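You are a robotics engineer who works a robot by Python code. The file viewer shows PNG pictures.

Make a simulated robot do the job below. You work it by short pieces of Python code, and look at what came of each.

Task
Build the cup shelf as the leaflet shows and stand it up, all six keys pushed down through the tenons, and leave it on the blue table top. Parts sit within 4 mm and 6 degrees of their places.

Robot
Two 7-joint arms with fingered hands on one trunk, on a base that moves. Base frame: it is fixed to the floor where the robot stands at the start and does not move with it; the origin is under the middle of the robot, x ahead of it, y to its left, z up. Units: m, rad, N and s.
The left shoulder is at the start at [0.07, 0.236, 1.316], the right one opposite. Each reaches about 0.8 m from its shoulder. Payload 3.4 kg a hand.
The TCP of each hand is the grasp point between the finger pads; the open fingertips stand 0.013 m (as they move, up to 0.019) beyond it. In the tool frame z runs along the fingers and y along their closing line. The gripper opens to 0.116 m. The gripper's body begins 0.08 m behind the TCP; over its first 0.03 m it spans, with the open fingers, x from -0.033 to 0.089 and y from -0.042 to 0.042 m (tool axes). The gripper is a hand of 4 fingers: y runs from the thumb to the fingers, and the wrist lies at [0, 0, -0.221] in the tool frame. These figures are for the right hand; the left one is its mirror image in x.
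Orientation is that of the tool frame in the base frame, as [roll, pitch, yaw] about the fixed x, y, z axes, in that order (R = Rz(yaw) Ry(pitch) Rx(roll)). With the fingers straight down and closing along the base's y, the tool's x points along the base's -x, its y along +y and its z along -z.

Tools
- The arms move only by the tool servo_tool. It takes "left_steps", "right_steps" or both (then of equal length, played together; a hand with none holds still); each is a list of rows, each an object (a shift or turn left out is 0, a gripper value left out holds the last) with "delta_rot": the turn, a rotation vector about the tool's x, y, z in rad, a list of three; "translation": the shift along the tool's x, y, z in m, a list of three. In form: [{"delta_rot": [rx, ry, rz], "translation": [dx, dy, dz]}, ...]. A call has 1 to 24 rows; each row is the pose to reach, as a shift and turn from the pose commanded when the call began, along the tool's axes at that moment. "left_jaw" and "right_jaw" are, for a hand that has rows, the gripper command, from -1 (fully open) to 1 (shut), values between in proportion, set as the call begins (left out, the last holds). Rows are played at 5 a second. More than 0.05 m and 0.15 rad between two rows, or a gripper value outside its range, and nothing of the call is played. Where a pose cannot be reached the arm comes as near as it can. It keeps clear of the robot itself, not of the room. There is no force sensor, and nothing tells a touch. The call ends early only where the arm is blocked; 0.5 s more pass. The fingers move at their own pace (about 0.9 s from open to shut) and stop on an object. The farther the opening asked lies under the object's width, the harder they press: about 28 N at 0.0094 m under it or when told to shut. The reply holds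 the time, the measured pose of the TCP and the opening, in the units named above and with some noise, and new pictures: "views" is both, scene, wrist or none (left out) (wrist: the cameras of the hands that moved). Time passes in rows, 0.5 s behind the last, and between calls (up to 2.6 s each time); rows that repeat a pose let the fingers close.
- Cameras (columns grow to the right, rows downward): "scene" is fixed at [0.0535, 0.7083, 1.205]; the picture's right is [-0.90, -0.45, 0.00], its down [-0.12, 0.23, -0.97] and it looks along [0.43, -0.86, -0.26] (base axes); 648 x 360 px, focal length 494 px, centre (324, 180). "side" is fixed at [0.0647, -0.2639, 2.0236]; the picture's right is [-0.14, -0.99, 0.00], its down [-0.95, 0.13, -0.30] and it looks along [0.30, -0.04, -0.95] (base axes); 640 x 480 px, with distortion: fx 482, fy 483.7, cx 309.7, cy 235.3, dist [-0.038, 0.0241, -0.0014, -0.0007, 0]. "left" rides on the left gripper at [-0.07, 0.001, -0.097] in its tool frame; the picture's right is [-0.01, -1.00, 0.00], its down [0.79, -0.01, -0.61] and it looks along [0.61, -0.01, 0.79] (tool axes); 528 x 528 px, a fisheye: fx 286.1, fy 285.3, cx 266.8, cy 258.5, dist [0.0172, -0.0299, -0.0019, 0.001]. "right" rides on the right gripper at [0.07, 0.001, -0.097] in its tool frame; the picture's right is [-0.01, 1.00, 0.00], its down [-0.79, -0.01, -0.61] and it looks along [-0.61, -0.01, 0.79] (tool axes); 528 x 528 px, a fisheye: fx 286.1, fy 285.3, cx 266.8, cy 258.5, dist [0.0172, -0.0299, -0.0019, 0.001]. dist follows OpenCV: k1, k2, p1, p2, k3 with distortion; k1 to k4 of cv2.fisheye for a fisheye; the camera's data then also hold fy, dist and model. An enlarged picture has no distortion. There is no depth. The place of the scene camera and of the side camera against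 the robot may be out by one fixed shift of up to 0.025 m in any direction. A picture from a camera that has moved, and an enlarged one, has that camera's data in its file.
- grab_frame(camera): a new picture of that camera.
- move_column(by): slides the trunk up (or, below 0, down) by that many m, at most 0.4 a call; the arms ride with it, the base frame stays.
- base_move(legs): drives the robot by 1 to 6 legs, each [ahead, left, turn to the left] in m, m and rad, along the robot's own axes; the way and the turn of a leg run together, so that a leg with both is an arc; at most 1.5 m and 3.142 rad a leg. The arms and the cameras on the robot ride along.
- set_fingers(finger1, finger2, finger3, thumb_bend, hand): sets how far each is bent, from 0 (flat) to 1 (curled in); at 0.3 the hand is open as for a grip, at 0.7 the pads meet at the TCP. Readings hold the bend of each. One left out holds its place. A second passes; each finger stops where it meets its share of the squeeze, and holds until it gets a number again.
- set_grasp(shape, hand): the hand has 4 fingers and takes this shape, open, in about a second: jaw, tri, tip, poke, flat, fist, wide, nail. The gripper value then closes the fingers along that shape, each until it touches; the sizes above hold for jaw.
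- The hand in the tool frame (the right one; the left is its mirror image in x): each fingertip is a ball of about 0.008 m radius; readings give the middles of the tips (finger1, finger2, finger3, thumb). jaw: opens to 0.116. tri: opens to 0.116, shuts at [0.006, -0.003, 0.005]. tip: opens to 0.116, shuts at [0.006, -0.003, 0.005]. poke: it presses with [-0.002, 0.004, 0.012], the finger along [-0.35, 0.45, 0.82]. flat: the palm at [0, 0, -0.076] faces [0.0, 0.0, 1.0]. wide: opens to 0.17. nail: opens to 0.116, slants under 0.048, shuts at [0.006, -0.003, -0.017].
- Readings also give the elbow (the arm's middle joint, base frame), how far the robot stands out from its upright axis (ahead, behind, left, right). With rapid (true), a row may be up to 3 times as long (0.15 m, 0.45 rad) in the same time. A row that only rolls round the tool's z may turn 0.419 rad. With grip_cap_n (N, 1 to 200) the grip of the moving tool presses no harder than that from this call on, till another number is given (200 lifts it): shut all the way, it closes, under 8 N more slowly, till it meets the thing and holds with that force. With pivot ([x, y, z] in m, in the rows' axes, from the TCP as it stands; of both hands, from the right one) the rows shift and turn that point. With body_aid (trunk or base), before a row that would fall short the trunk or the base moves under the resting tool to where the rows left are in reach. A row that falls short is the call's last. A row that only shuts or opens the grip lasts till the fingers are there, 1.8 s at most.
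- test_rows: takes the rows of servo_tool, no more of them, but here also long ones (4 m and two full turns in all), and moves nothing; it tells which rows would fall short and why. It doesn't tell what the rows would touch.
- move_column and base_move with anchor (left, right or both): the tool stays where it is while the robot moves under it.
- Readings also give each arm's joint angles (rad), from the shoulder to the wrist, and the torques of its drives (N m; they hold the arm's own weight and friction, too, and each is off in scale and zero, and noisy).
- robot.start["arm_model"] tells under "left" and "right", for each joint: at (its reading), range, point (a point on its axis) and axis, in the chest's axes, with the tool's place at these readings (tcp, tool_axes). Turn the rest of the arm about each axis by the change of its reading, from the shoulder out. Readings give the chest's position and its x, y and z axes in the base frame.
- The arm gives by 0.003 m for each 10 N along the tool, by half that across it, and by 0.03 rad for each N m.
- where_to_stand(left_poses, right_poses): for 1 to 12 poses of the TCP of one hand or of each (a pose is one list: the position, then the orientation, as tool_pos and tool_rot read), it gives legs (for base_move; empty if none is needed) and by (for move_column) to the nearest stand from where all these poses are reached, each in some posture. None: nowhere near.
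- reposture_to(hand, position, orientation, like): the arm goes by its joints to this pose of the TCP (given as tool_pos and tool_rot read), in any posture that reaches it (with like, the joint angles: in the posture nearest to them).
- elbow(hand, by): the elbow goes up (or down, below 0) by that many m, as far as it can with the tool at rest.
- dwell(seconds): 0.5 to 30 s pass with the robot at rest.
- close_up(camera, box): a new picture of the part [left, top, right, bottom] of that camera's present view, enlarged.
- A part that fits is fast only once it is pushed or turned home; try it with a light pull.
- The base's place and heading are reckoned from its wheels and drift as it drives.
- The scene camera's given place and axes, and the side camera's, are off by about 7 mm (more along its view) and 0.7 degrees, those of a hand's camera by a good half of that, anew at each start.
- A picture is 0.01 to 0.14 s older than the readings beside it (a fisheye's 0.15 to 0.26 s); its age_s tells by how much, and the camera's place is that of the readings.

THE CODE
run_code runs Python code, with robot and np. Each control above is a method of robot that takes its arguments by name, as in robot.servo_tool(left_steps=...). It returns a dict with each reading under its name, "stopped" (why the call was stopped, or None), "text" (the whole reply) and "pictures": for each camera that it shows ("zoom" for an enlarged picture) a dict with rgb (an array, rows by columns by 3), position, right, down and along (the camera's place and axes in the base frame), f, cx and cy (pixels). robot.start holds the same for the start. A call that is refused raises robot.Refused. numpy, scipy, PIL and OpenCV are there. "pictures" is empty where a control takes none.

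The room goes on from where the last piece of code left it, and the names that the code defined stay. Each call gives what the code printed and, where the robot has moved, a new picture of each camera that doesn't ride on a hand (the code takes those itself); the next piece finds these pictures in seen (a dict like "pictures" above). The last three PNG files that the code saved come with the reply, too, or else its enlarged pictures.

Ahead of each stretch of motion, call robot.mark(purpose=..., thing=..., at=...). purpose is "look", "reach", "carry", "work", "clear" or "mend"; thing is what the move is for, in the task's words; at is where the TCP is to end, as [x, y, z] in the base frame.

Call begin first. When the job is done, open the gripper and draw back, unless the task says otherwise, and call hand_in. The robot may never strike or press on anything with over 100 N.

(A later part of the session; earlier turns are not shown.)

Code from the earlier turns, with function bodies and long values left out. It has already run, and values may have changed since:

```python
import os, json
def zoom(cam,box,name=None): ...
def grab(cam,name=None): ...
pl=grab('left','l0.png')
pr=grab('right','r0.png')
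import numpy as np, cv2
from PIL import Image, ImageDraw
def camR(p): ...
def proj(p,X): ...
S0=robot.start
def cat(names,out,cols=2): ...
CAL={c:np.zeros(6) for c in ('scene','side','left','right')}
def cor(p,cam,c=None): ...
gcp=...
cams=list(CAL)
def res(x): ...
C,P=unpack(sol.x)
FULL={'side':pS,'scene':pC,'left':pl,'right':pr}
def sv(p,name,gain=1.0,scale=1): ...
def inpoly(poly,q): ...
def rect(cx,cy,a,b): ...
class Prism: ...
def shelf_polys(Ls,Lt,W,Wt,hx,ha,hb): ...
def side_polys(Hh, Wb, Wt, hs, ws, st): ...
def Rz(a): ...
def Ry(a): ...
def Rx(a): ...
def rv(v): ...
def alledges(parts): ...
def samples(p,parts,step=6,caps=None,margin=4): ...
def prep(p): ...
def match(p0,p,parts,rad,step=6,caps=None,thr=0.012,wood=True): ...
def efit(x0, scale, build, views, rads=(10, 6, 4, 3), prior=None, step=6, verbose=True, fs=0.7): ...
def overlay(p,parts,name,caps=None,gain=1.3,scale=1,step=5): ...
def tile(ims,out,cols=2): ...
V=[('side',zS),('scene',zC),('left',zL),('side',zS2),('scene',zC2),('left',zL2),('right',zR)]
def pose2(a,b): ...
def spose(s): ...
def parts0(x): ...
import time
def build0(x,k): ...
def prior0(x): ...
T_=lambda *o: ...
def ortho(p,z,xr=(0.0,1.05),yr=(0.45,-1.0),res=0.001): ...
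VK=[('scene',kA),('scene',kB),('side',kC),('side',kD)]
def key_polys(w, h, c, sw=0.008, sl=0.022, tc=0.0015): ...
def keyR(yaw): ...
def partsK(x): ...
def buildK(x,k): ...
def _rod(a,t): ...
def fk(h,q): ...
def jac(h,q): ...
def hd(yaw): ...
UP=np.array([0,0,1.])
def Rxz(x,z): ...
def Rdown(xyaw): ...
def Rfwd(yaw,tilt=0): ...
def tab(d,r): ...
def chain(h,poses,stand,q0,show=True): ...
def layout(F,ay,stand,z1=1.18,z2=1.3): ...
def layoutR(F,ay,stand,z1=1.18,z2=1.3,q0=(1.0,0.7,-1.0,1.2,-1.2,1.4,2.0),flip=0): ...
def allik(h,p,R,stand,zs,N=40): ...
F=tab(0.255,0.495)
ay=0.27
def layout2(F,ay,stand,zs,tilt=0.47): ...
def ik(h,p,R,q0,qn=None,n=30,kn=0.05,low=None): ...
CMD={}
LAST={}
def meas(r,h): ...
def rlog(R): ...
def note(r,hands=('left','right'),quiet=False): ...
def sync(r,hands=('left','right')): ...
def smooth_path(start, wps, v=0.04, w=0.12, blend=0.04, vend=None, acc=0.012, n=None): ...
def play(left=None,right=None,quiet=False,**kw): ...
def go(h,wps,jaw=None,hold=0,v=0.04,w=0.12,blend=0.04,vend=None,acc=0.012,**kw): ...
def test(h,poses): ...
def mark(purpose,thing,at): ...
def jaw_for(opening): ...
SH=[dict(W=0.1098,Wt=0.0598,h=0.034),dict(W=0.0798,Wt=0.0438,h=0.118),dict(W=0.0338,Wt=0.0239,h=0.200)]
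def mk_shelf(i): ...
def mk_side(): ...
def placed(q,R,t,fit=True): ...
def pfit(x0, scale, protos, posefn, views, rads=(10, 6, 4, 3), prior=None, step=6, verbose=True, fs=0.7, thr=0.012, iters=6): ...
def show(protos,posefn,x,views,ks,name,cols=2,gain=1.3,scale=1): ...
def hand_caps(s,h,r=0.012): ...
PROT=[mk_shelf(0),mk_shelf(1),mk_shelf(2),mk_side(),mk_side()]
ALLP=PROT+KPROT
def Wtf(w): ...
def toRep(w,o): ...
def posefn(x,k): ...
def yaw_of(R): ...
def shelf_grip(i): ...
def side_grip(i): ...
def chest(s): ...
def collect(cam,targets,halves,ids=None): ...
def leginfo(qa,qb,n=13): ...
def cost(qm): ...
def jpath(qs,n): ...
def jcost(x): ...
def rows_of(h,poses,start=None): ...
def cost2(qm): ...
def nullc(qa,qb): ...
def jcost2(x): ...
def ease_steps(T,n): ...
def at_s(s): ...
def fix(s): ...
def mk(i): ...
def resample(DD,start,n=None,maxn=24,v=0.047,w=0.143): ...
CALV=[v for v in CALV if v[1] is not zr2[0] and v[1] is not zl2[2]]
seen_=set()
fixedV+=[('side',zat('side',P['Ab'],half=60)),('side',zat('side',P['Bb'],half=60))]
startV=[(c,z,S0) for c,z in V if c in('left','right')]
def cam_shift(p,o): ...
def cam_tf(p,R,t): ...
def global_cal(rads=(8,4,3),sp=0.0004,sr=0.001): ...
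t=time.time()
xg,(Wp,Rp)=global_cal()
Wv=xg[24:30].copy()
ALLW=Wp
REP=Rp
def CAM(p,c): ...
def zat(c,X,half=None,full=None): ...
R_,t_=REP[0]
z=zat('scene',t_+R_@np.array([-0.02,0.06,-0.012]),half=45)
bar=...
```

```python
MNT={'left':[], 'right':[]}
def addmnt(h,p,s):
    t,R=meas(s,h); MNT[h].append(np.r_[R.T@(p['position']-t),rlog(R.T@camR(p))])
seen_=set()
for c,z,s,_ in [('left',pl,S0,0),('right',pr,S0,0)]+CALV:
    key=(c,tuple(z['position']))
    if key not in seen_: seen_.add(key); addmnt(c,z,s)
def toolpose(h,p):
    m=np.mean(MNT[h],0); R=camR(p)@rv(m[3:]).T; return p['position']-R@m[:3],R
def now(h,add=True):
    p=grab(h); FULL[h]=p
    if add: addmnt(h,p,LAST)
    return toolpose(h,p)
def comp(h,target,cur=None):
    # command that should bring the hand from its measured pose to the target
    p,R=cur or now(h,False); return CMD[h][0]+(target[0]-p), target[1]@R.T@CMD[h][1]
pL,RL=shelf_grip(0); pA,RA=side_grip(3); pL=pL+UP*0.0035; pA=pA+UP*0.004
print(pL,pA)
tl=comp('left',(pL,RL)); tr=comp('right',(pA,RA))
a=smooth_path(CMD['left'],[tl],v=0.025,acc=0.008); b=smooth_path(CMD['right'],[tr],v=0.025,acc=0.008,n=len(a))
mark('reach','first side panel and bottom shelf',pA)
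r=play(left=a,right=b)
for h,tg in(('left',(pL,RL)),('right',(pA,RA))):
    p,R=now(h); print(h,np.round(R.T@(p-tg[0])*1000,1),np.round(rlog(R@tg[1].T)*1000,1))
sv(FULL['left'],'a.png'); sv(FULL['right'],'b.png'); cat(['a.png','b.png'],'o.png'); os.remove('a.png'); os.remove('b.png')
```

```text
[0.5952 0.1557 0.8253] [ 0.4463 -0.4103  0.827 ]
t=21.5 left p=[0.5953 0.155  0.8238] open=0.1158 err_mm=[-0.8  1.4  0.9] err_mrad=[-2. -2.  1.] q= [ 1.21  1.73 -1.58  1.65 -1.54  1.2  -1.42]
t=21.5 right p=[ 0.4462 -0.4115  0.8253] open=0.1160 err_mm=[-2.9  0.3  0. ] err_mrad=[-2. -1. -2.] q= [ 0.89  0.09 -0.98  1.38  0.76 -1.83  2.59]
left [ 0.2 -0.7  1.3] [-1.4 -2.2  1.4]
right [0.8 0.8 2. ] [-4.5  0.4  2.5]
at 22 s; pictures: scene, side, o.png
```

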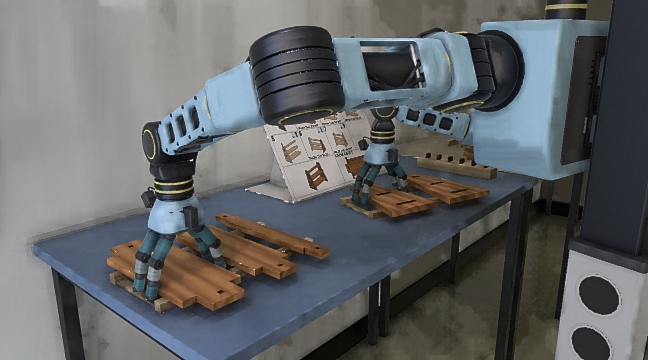

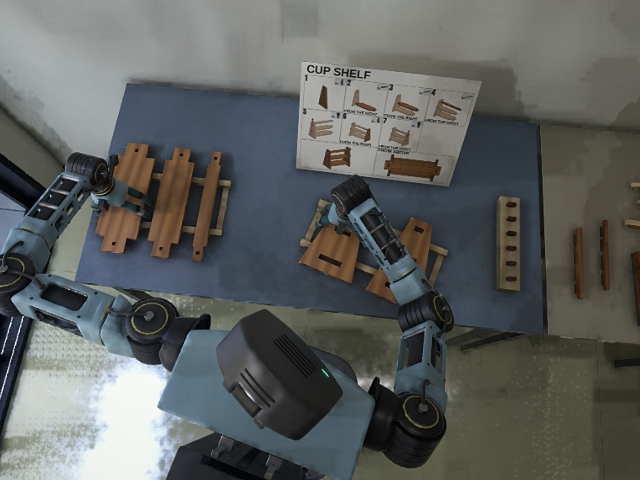

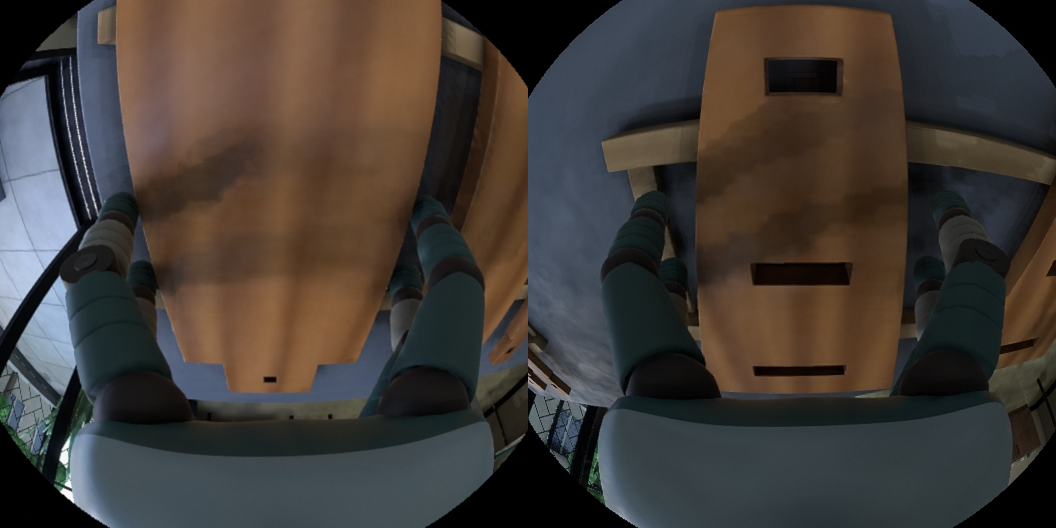

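```python
mark('reach','first side panel and bottom shelf',pA)
L_=[(CMD['left'][0]+UP*0.0005,CMD['left'][1])]*3; R_=[(CMD['right'][0]+UP*0.002,CMD['right'][1])]*3
r=play(left=L_,right=R_,left_jaw=1,right_jaw=1)
print(r['text'])
now('left'); now('right')
a=zat('scene',pL,half=60); b=zat('scene',pA,half=54)
sv(FULL['left'],'a.png'); sv(FULL['right'],'b.png'); sv(a,'c.png',1.3); sv(b,'d.png',1.3); cat(['a.png','b.png','c.png','d.png'],'o.png')
for n in 'abcd': os.remove(n+'.png')
```

```text
t=22.7 left p=[0.5944 0.1535 0.8247] open=0.1081 err_mm=[-1.7 -0.1  1.3] err_mrad=[-2. -2. -0.] q= [ 1.21  1.73 -1.58  1.64 -1.54  1.2  -1.42]
t=22.7 right p=[ 0.4469 -0.4115  0.8273] open=0.0938 err_mm=[-2.2  0.3  0. ] err_mrad=[-2. -2. -2.] q= [ 0.89  0.09 -0.98  1.38  0.76 -1.83  2.59]
time: 22.7
left_tool_pos: [0.5944, 0.1535, 0.8247]
left_tool_rot: [3.142, 0.001, 2.878]
left_opening: 0.1081
left_shape: jaw
left_bend: [0.33, 0.33, 0.34, 0.33]
left_fingertips: [[-0.0192, 0.061, 0.0046], [0.0192, 0.0611, 0.0051], [0.0192, -0.06, 0.0059], [-0.0189, -0.0602, 0.0045]]
left_joint angles: [1.211, 1.726, -1.576, 1.644, -1.543, 1.204, -1.417]
left_joint torques: [4.61, 3.53, 6.73, -0.89, -0.28, -0.28, 0.08]
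left_elbow: [0.3193, 0.2424, 1.1546]
right_tool_pos: [0.4469, -0.4115, 0.8273]
right_tool_rot: [3.137, -0.003, -0.559]
right_opening: 0.0938
right_shape: jaw
right_bend: [0.39, 0.35, 0.35, 0.4]
right_fingertips: [[0.0189, 0.0528, 0.0051], [-0.0186, 0.0586, 0.0049], [-0.0187, -0.0596, 0.0049], [0.0198, -0.0512, 0.0048]]
right_joint angles: [0.888, 0.086, -0.976, 1.377, 0.764, -1.834, 2.588]
right_joint torques: [11.99, -2.93, 3.79, 3.99, 0.03, 0.02, 0.01]
right_elbow: [0.1706, -0.5258, 0.9883]
left joints allow a turn about the tool's z of: [1.571, -4.363]
right joints allow a turn about the tool's z of: [0.698, -5.76]
trunk travel left (down, up): [-0.657, 0.283]
robot x, y, heading: [0.0255, -0.1774, -0.508]
stands out: [0.578, 0.263, 0.64, 0.306]
chest position: [0.027, -0.1787, 1.1493]
chest axes: [[0.8764, -0.4817, -0.002], [0.4817, 0.8764, -0.0017], [0.0026, 0.0005, 1.0]]
at 23 s; pictures: scene, side, o.png
```

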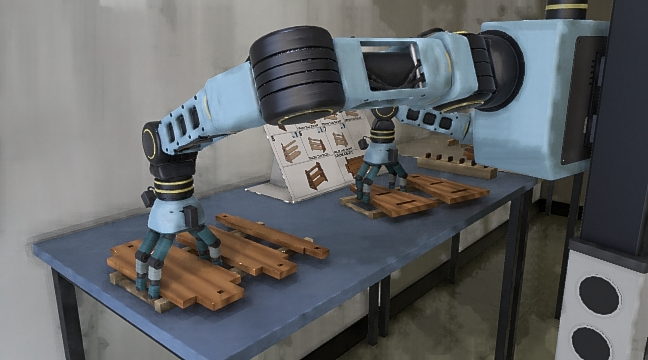

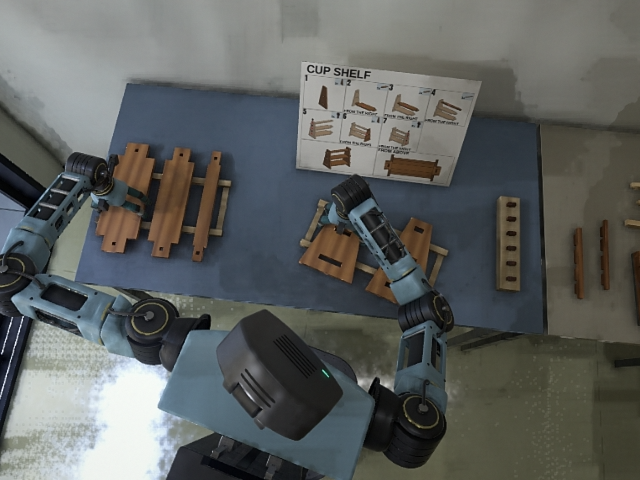

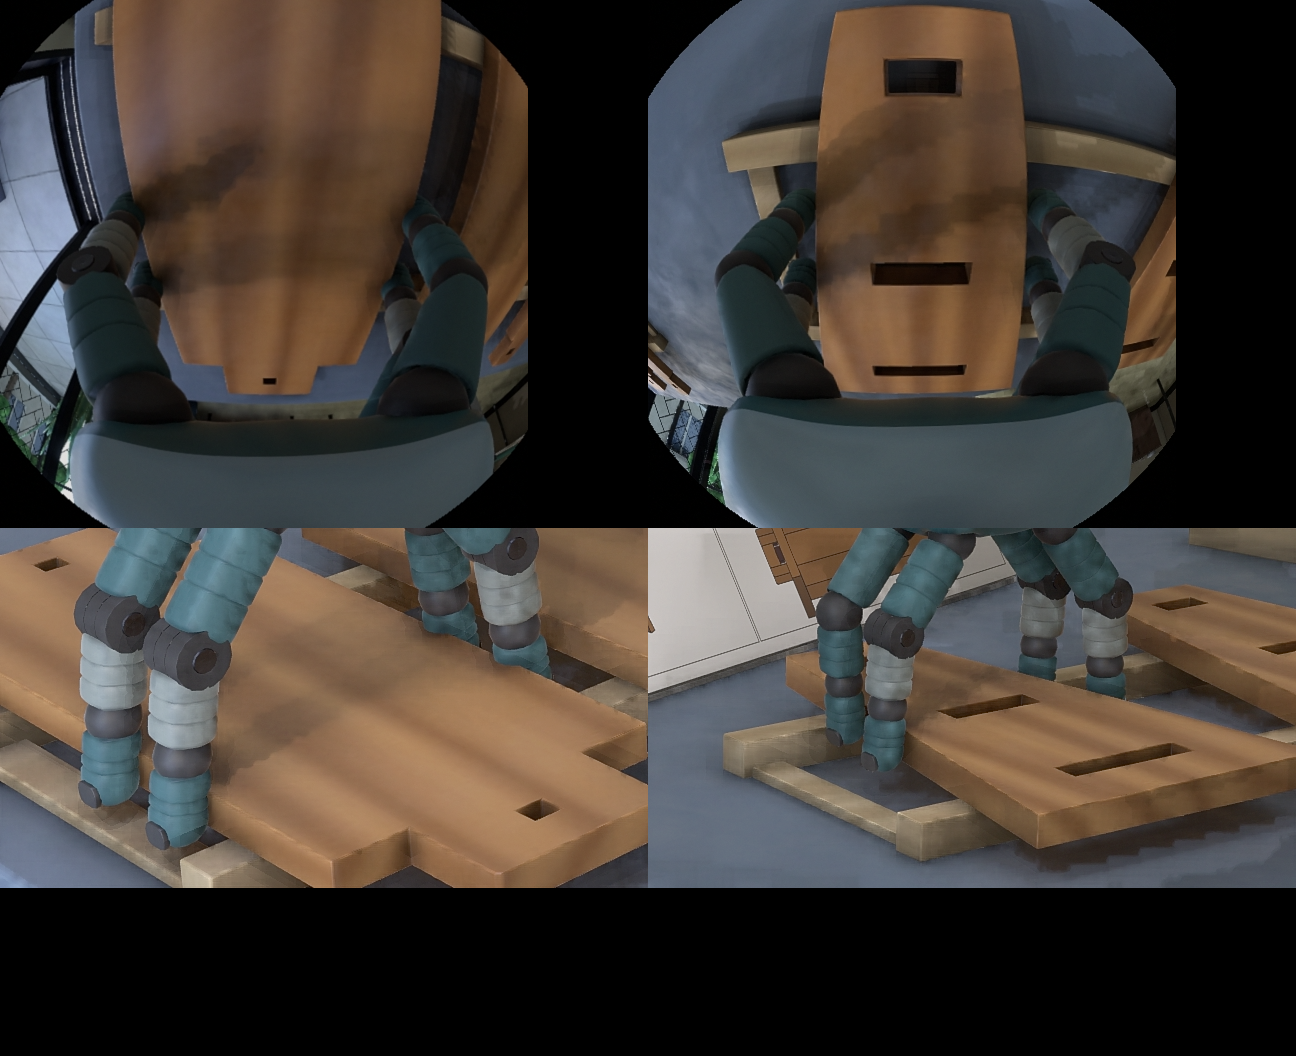

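```python
p=grab('right'); FULL['right']=p; pl_=grab('left'); FULL['left']=pl_
a=zoom('right',[110,170,210,310]); b=zoom('right',[340,170,440,310]); c=zoom('left',[90,170,190,310])
tile([Image.fromarray(np.clip(255*(z['rgb']/255.)**(1/1.8),0,255).astype(np.uint8)) for z in (a,b,c)],'o.png',3)
print(p['age_s'],p['position'],robot.grab_frame(camera='right')['taken'])
```

```text
0.182 [ 0.506  -0.4484  0.9238]
at 23 s; pictures: o.png
```

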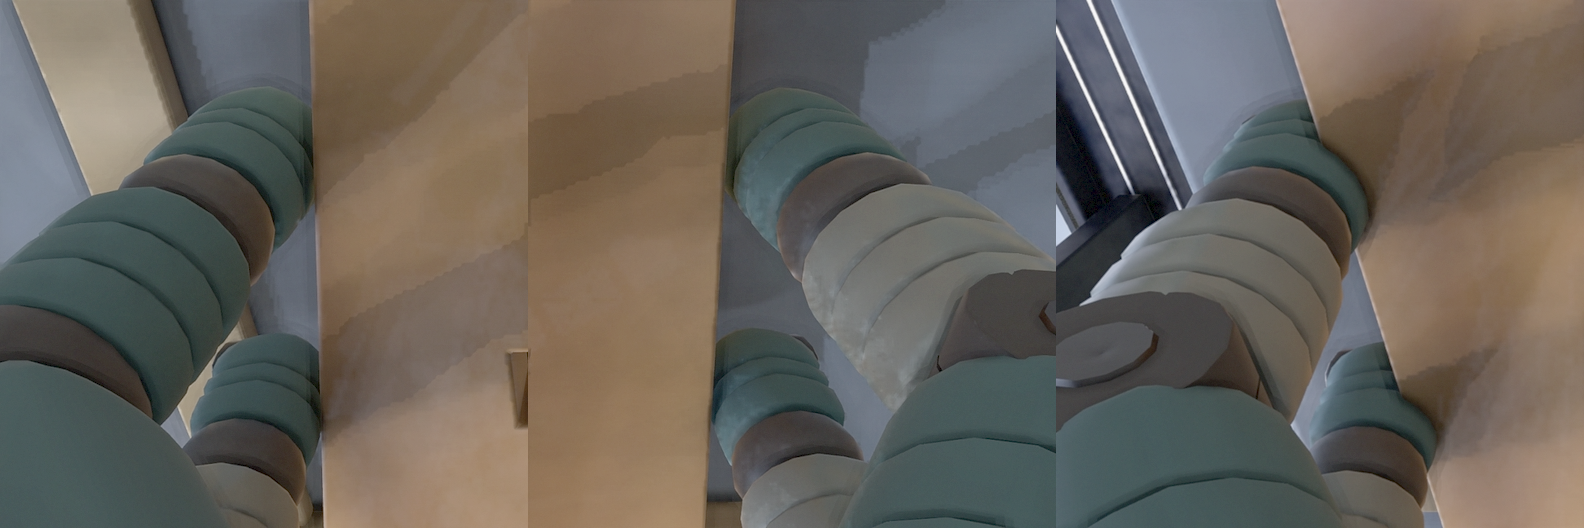

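```python
r=play(right=[CMD['right']],right_jaw=1)
for h in('left','right'): print(r[h+'_opening'],r[h+'_bend'],r[h+'_fingertips'])
print(r['text'][:200])
```

```text
t=23.7 right p=[ 0.4471 -0.4114  0.8273] open=0.0863 err_mm=[-2.   0.4  0. ] err_mrad=[-1.  0. -2.] q= [ 0.89  0.08 -0.97  1.37  0.77 -1.84  2.59]
0.108 [0.33, 0.33, 0.34, 0.33] [[-0.0192, 0.061, 0.0046], [0.0192, 0.0611, 0.0051], [0.0192, -0.06, 0.0059], [-0.0189, -0.0602, 0.0045]]
0.0863 [0.42, 0.37, 0.38, 0.43] [[0.0191, 0.0479, 0.0054], [-0.0194, 0.0545, 0.0061], [-0.0199, -0.0546, 0.0059], [0.0186, -0.047, 0.0051]]
time: 23.7
left_tool_pos: [0.5944, 0.1535, 0.8247]
left_tool_rot: [3.142, 0.001, 2.878]
left_opening: 0.108
left_shape: jaw
left_bend: [0.33, 0.33, 0.34, 0.33]
left_fingertips: [[-0.0192, 0.061, 0.004
at 24 s; pictures: scene, side
```

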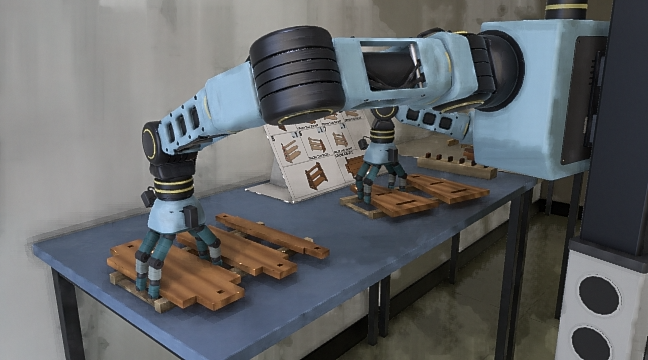

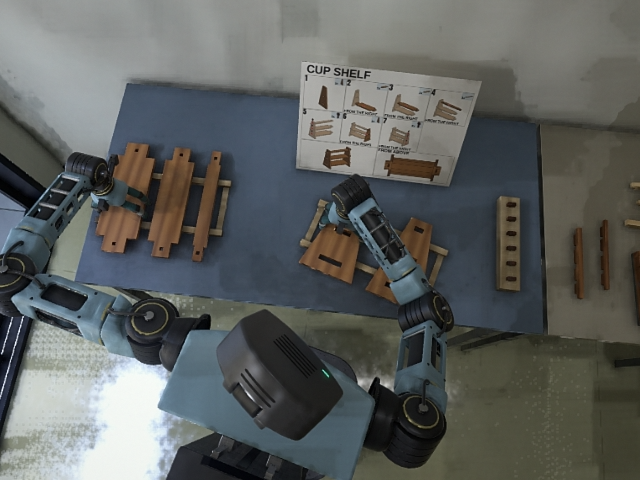

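```python
def palm_caps(h,tp): 
    p,R=tp; return [(p+R@np.array([0,-0.015,-0.112]),p+R@np.array([0,0.015,-0.112]),0.047)]
def all_caps():
    out=[]
    for h in('left','right'):
        out+=hand_caps(LAST,h)+palm_caps(h,meas(LAST,h))
    return out
def dpose(o,d,c=None):
    R,t=o; c=t if c is None else c; Rd=rv(d[:3]); return Rd@R,Rd@(t-c)+c+d[3:]
def fit_objs(objs,views,rads=(12,7,4,3),static=(),camsig=None,sig=None,ks=None,name='o.png',cols=3,scale=1,step=6,gain=1.3,centres=None):
    # objs: list of (proto,(R,t)); views: list of (camera name, picture). Each camera but the first may shift a little.
    protos=[o[0] for o in objs]+[o[0] for o in static]; n=len(objs); cn=[]
    for c,z in views:
        if c not in cn: cn.append(c)
    base=[CAM(z,c) for c,z in views]; caps=all_caps(); cen=centres or [o[1][1] for o in objs]
    piv=np.mean(cen,0)
    def posefn(x,k):
        i=6*n+6*cn.index(views[k][0]); d=x[i:i+6]; Rd=rv(d[:3])
        return [dpose(objs[j][1],x[6*j:6*j+6],cen[j]) for j in range(n)]+[o[1] for o in static],cam_tf(base[k],Rd,piv-Rd@piv+d[3:]),caps
    s=np.r_[np.concatenate(sig) if sig is not None else np.tile([0.05]*3+[0.01]*3,n),np.concatenate([[0.001]*3+[(camsig or 0.0003)]*3 for c in cn])]
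    x,sd=pfit(np.zeros(len(s)),1e-3,protos,posefn,[v[1] for v in views],rads=rads,prior=lambda x:2*x/s,step=step)
    if name: show(protos,posefn,x,[v[1] for v in views],ks or range(len(views)),name,cols,gain,scale)
    print('cams',{c:np.round(x[6*n+6*i:6*n+6*i+6]*1000,1).tolist() for i,c in enumerate(cn)})
    for j in range(n): print('obj',j,'moved',np.round(x[6*j:6*j+6]*1000,1),'sd',np.round(sd[6*j:6*j+6]*2000,1))
    return posefn(x,0)[0][:n]
def rel(tp,o): p,R=tp; return R.T@o[0],R.T@(o[1]-p)
def absol(tp,g): p,R=tp; return R@g[0],p+R@g[1]
def tool_for(o,g): R=o[0]@g[0].T; return o[1]-R@g[1],R
def loc(o,x,y=0,z=0): return o[1]+o[0]@np.array([x,y,z])
tR=now('right'); tLf=now('left')
vs=[('right',zat('right',loc(REP[3],0.2),half=90)),('right',zat('right',loc(REP[3],0.118),half=70)),('right',zat('right',loc(REP[3],0.02),half=80)),('scene',zat('scene',loc(REP[3],0.1)))]
oA,=fit_objs([(PROT[3],REP[3])],vs,rads=(24,14,7,4,3),cols=2)
GA=rel(tR,oA); print(GA)
vs=[('left',zat('left',loc(REP[0],-0.13),half=80)),('left',FULL['left']),('scene',zat('scene',loc(REP[0],-0.1))),('scene',zat('scene',loc(REP[0],0.1))),('side',zat('side',loc(REP[0],0),half=80))]
o0,=fit_objs([(PROT[0],REP[0])],vs,name='o2.png')
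G0=rel(tLf,o0); print(G0)
```

```text
fit [265 0.19][175 0.54][36 0.12][292 0.22] inl 0.92
cams {'right': [-0.5, -0.6, -0.2, -0.3, -0.1, -0.0], 'scene': [0.5, 0.6, 0.2, 0.3, 0.1, 0.0]}
obj 0 moved [ 0.5  1.2 -2.4 -0.1 -0.4 -0.1] sd [1.3 1.2 1.1 0.2 0.3 0.2]
(array([[ 1.    ,  0.0034,  0.0033],
       [ 0.0034, -1.    ,  0.0043],
       [ 0.0033, -0.0043, -1.    ]]), array([-0.1313, -0.0002,  0.0039]))
fit [125 0.31][114 0.23][264 0.27][165 0.17][203 0.20] inl 0.97
cams {'left': [0.2, 0.3, -0.1, -0.4, 0.4, 0.3], 'scene': [-0.2, -0.1, -0.3, 0.1, 0.3, -0.2], 'side': [-0.0, -0.2, 0.4, 0.3, -0.7, -0.1]}
obj 0 moved [-0.2 -1.1  1.4  1.  -0.6 -0.8] sd [1.3 0.9 0.8 0.2 0.2 0.2]
(array([[-1.    ,  0.0008,  0.0006],
       [ 0.0008,  1.    , -0.0008],
       [-0.0006, -0.0008, -1.    ]]), array([-0.0282,  0.0007,  0.0027]))
at 24 s; pictures: o.png, o2.png
```

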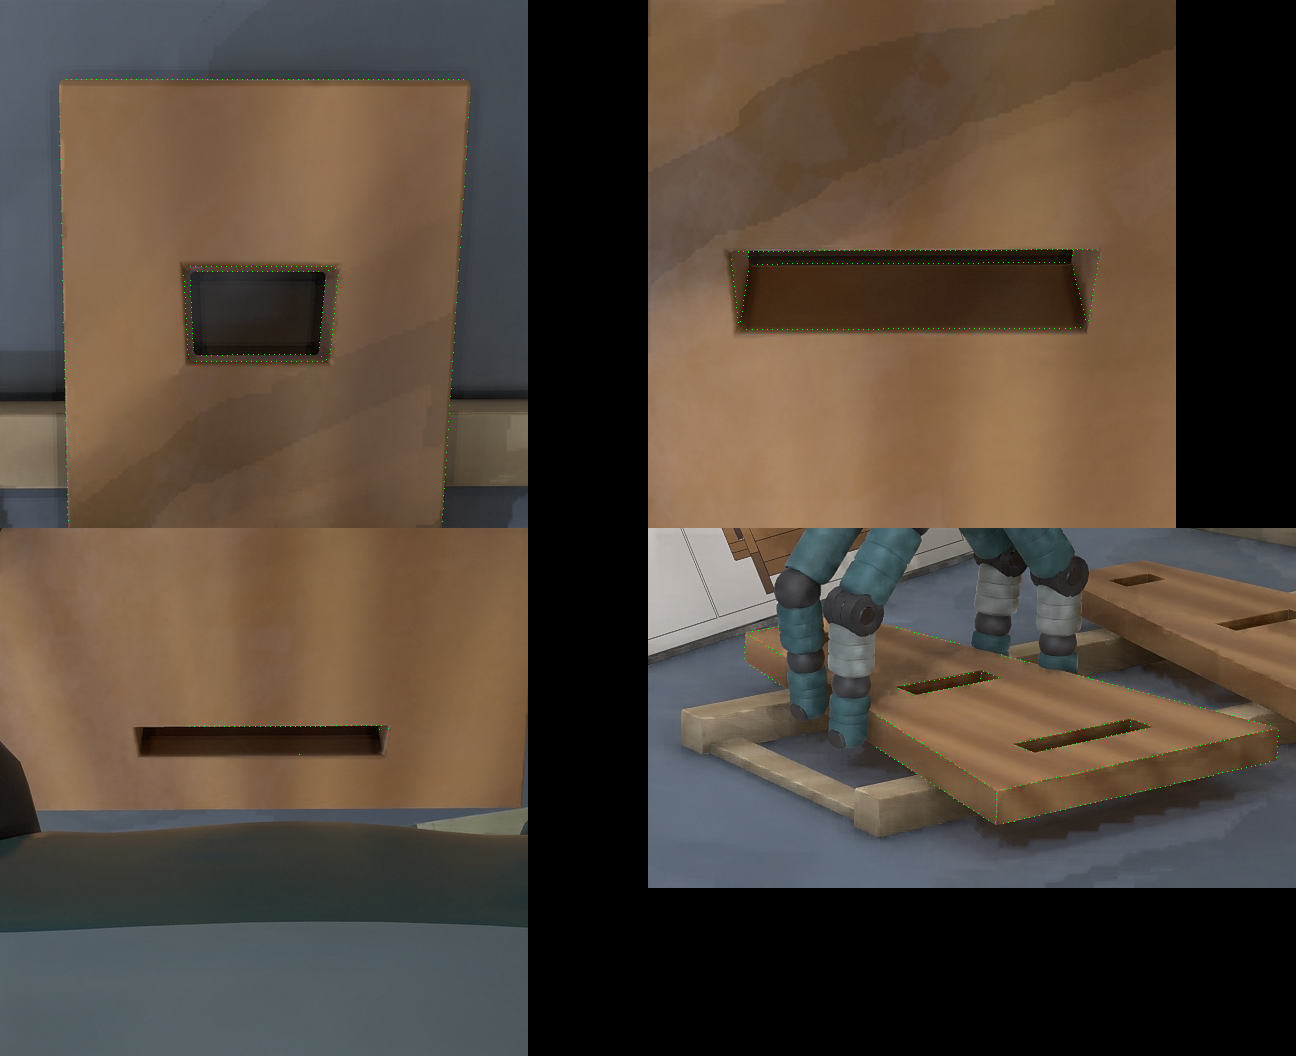

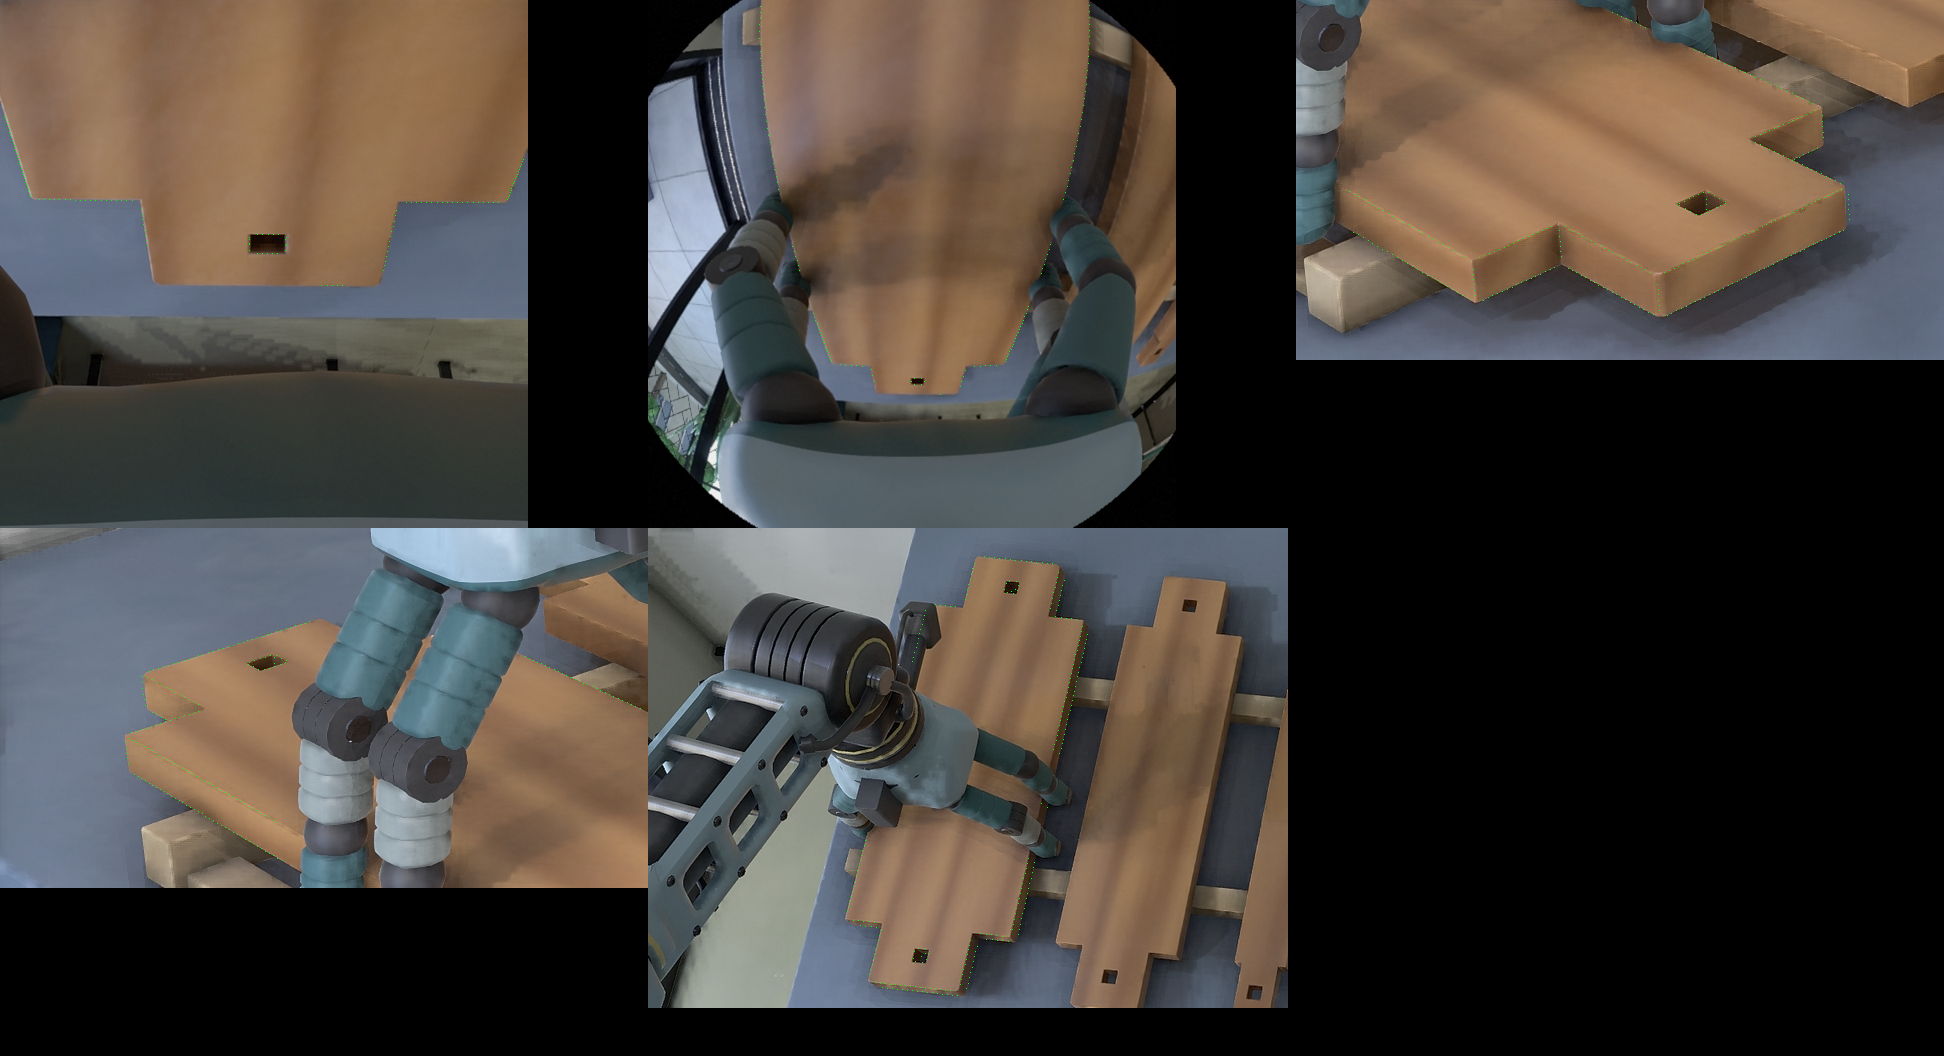

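```python
def palm_caps(h,tp): 
    p,R=tp; return [(p+R@np.array([0,-0.015,-0.115]),p+R@np.array([0,0.015,-0.115]),0.041)]
Rw,tw=Wtf(Wv); Frep=Rw@(F+UP*0.8)+tw; ZT_=0.8002; Frep[2]=ZT_; aa=hd(ay); bb=np.cross(UP,aa)
def side_up(c,yaw): return Rxz(UP,-hd(yaw)),np.array(c,float)
def shelf_home(oS,i,gap=0.0):
    R,t=oS; Rs=np.c_[-R[:,2],np.cross(R[:,0],-R[:,2]),R[:,0]]
    return Rs,t+R[:,0]*SH[i]['h']+Rs[:,0]*(0.122+gap)
def cmd_for(h,target,cur): return comp(h,target,cur)
oAt=side_up(Frep+UP*0.004,ay); tA=tool_for(oAt,GA)
o0t=shelf_home(side_up(Frep,ay),0,0.04+0.02); t0=tool_for(o0t,G0)
cR0=CMD['right']; yA=yaw_of(REP[3][0])
wr=[(cR0[0]+UP*0.035,cR0[1]),(cR0[0]*[1,1,0]+np.array([0.025,0.045,0.945]),Rfwd(yA+0.25,0.85)),(tA[0]+np.array([-0.012,-0.025,0.035]),Rfwd(ay-0.08,0.12)),comp('right',tA,tR)]
pr_=smooth_path(cR0,wr,v=0.04,w=0.125,blend=[0.03,0.08,0.03],vend=0.5)
cL0=CMD['left']; tl=comp('left',t0,tLf)
wl=[(cL0[0]+UP*0.045,cL0[1]),(tl[0]+UP*0.04+bb*0.03,tl[1]),tl]
pl_=smooth_path(cL0,wl,v=0.035,w=0.1,blend=[0.04,0.035],vend=0.5,n=len(pr_))
print(len(pr_),len(smooth_path(cL0,wl,v=0.035,w=0.1,blend=[0.04,0.035],vend=0.5)))
def corners(q,o): return np.concatenate([np.c_[q.polys[0],np.full(len(q.polys[0]),s*q.T/2)] for s in(1,-1)])@o[0].T+o[1]
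for a,b in zip(pr_,pl_):
    cs=corners(PROT[3],absol(a,GA)); c2=corners(PROT[0],absol(b,G0)); i=cs[:,2].argmin()
    print(np.round(a[0],3),'low',np.round(cs[i],3),'| shelf',np.round(b[0],3),round(c2[:,2].min(),3),'dist',round(np.linalg.norm(cs[:,None]-c2[None],axis=2).min(),3))
test('right',pr_); test('left',pl_);
```

```text
19 16
[ 0.449 -0.412  0.839] low [ 0.514 -0.486  0.828] | shelf [0.596 0.154 0.832] 0.823 dist 0.423
[ 0.45  -0.41   0.862] low [ 0.301 -0.403  0.847] | shelf [0.597 0.151 0.848] 0.84 dist 0.42
[ 0.454 -0.403  0.878] low [ 0.306 -0.402  0.848] | shelf [0.6   0.136 0.866] 0.857 dist 0.401
[ 0.458 -0.396  0.891] low [ 0.315 -0.403  0.847] | shelf [0.607 0.109 0.87 ] 0.861 dist 0.37
[ 0.462 -0.389  0.905] low [ 0.325 -0.403  0.845] | shelf [0.613 0.081 0.87 ] 0.861 dist 0.341
[ 0.466 -0.381  0.918] low [ 0.336 -0.404  0.846] | shelf [0.62  0.054 0.871] 0.862 dist 0.312
[ 0.47  -0.373  0.93 ] low [ 0.35  -0.405  0.846] | shelf [0.626 0.026 0.872] 0.863 dist 0.283
[ 0.475 -0.364  0.94 ] low [ 0.367 -0.404  0.844] | shelf [ 0.632 -0.001  0.872] 0.863 dist 0.253
[ 0.481 -0.353  0.948] low [ 0.386 -0.401  0.842] | shelf [ 0.639 -0.029  0.873] 0.864 dist 0.222
[ 0.487 -0.341  0.952] low [ 0.406 -0.395  0.838] | shelf [ 0.645 -0.056  0.874] 0.865 dist 0.185
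[ 0.493 -0.328  0.956] low [ 0.428 -0.388  0.834] | shelf [ 0.652 -0.084  0.874] 0.865 dist 0.149
[ 0.499 -0.315  0.959] low [ 0.452 -0.38   0.832] | shelf [ 0.658 -0.111  0.875] 0.866 dist 0.116
[ 0.505 -0.303  0.963] low [ 0.476 -0.371  0.832] | shelf [ 0.665 -0.138  0.876] 0.867 dist 0.09
[ 0.511 -0.291  0.966] low [ 0.498 -0.361  0.834] | shelf [ 0.67  -0.162  0.875] 0.866 dist 0.078
[ 0.516 -0.281  0.968] low [ 0.517 -0.352  0.835] | shelf [ 0.675 -0.181  0.868] 0.859 dist 0.062
[ 0.521 -0.271  0.961] low [ 0.533 -0.341  0.829] | shelf [ 0.678 -0.194  0.858] 0.849 dist 0.049
[ 0.526 -0.262  0.95 ] low [ 0.547 -0.331  0.819] | shelf [ 0.68  -0.202  0.848] 0.839 dist 0.046
[ 0.53  -0.255  0.941] low [ 0.52  -0.184  0.809] | shelf [ 0.682 -0.208  0.841] 0.832 dist 0.049
[ 0.532 -0.251  0.936] low [ 0.523 -0.18   0.804] | shelf [ 0.683 -0.211  0.837] 0.828 dist 0.052
every row is in reach
right fingertips at the last pose, as now bent (base frame): [[0.546, -0.296, 0.955], [0.549, -0.303, 0.917], [0.52, -0.196, 0.917], [0.521, -0.204, 0.955]]
every row is in reach
left fingertips at the last pose, as now bent (base frame): [[0.684, -0.146, 0.835], [0.647, -0.156, 0.835], [0.68, -0.273, 0.834], [0.716, -0.263, 0.835]]
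at 24 s; pictures: scene, side
```

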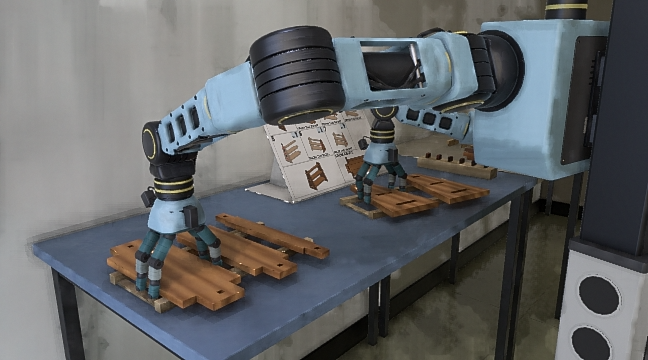

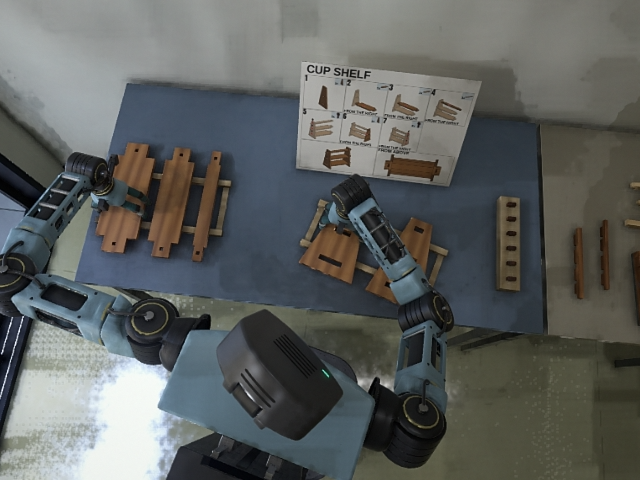

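```python
wr[2]=(tA[0]+np.array([-0.008,-0.012,0.042]),Rfwd(ay-0.05,0.08))
pr_=smooth_path(cR0,wr,v=0.04,w=0.125,blend=[0.03,0.08,0.025],vend=0.5)
pl_=smooth_path(cL0,wl,v=0.035,w=0.1,blend=[0.04,0.03],vend=0.5,n=len(pr_))
mark('carry','first side panel and bottom shelf',tA[0])
r=play(left=pl_,right=pr_)
tR=now('right'); tLf=now('left')
oA=absol(tR,GA); o0=absol(tLf,G0)
vs=[('left',zat('left',loc(oA,0.04,0,-0.007),half=70)),('scene',zat('scene',loc(oA,0.04))),('scene',zat('scene',loc(oA,0.18))),('scene',zat('scene',loc(o0,0.09))),('right',zat('right',loc(oA,0.2),half=90)),('right',zat('right',loc(oA,0.07),half=100)),('side',zat('side',loc(oA,0.04))),('left',FULL['left']),('side',zat('side',loc(o0,0.1)))]
oA,o0=fit_objs([(PROT[3],oA),(PROT[0],o0)],vs,rads=(16,9,5,3))
def report(oS,o,i,end=-1):
    Rh,th=shelf_home(oS,i); e=Rh.T@(loc(o,end*0.155)-th)-np.array([end*0.155,0,0])
    print('tenon tip: out/left/up mm',np.round(e*1000,2),' roll/pitch/yaw mrad',np.round(rlog(Rh.T@o[0])*1000,1)); return e
report(oA,o0,0); print('side foot',oA[1]-Frep,'tilt',np.round(rlog(oA[0]@side_up(Frep,ay)[0].T)*1000,1))
GA1=rel(tR,oA); G01=rel(tLf,o0); print(np.round((GA1[1]-GA[1])*1000,1),np.round(rlog(GA1[0]@GA[0].T)*1000,1),np.round((G01[1]-G0[1])*1000,1),np.round(rlog(G01[0]@G0[0].T)*1000,1))
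```

```text
t=28.4 left p=[ 0.6811 -0.2099  0.8381] open=0.1077 err_mm=[-1.7  0.7  1.4] err_mrad=[-3.  3. -4.] q= [ 1.36  0.65 -1.49  1.04 -1.69  1.45 -0.41]
t=28.4 right p=[ 0.5286 -0.2505  0.9354] open=0.0857 err_mm=[-3.1  0.8 -0.5] err_mrad=[-1. -0.  2.] q= [ 0.35  0.13 -1.08  1.75 -0.68 -0.42  2.58]
fit [338 0.36][314 0.30][139 0.32][200 0.26][248 0.33][294 0.32][267 0.29][164 0.32][15 0.22] inl 0.93
cams {'left': [-0.2, 0.5, -0.1, 0.5, 0.4, 0.1], 'scene': [-0.1, 0.2, 0.3, -0.4, -0.2, 0.3], 'right': [0.4, -0.9, -0.3, -0.1, 0.4, -0.3], 'side': [-0.1, 0.2, 0.2, -0.0, -0.5, -0.0]}
obj 0 moved [ 6.3 -8.7 -1.5  1.3  1.1 -0.5] sd [0.9 0.7 1.2 0.2 0.2 0.2]
obj 1 moved [-4.2  4.2  0.6  1.7  0.5 -0.8] sd [1.3 0.9 1.  0.2 0.2 0.2]
tenon tip: out/left/up mm [61.86  1.34 -1.7 ]  roll/pitch/yaw mrad [-4.3 18.7 -4.9]
side foot [-0.0002 -0.0005  0.0044] tilt [ 2.9 -8.5  2. ]
[-0.5 -0.7  1.5] [-1.6 10.   3.7] [-1.8  0.1  0.8] [ 3.   5.2 -0.6]
at 28 s; pictures: scene, side, o.png
```

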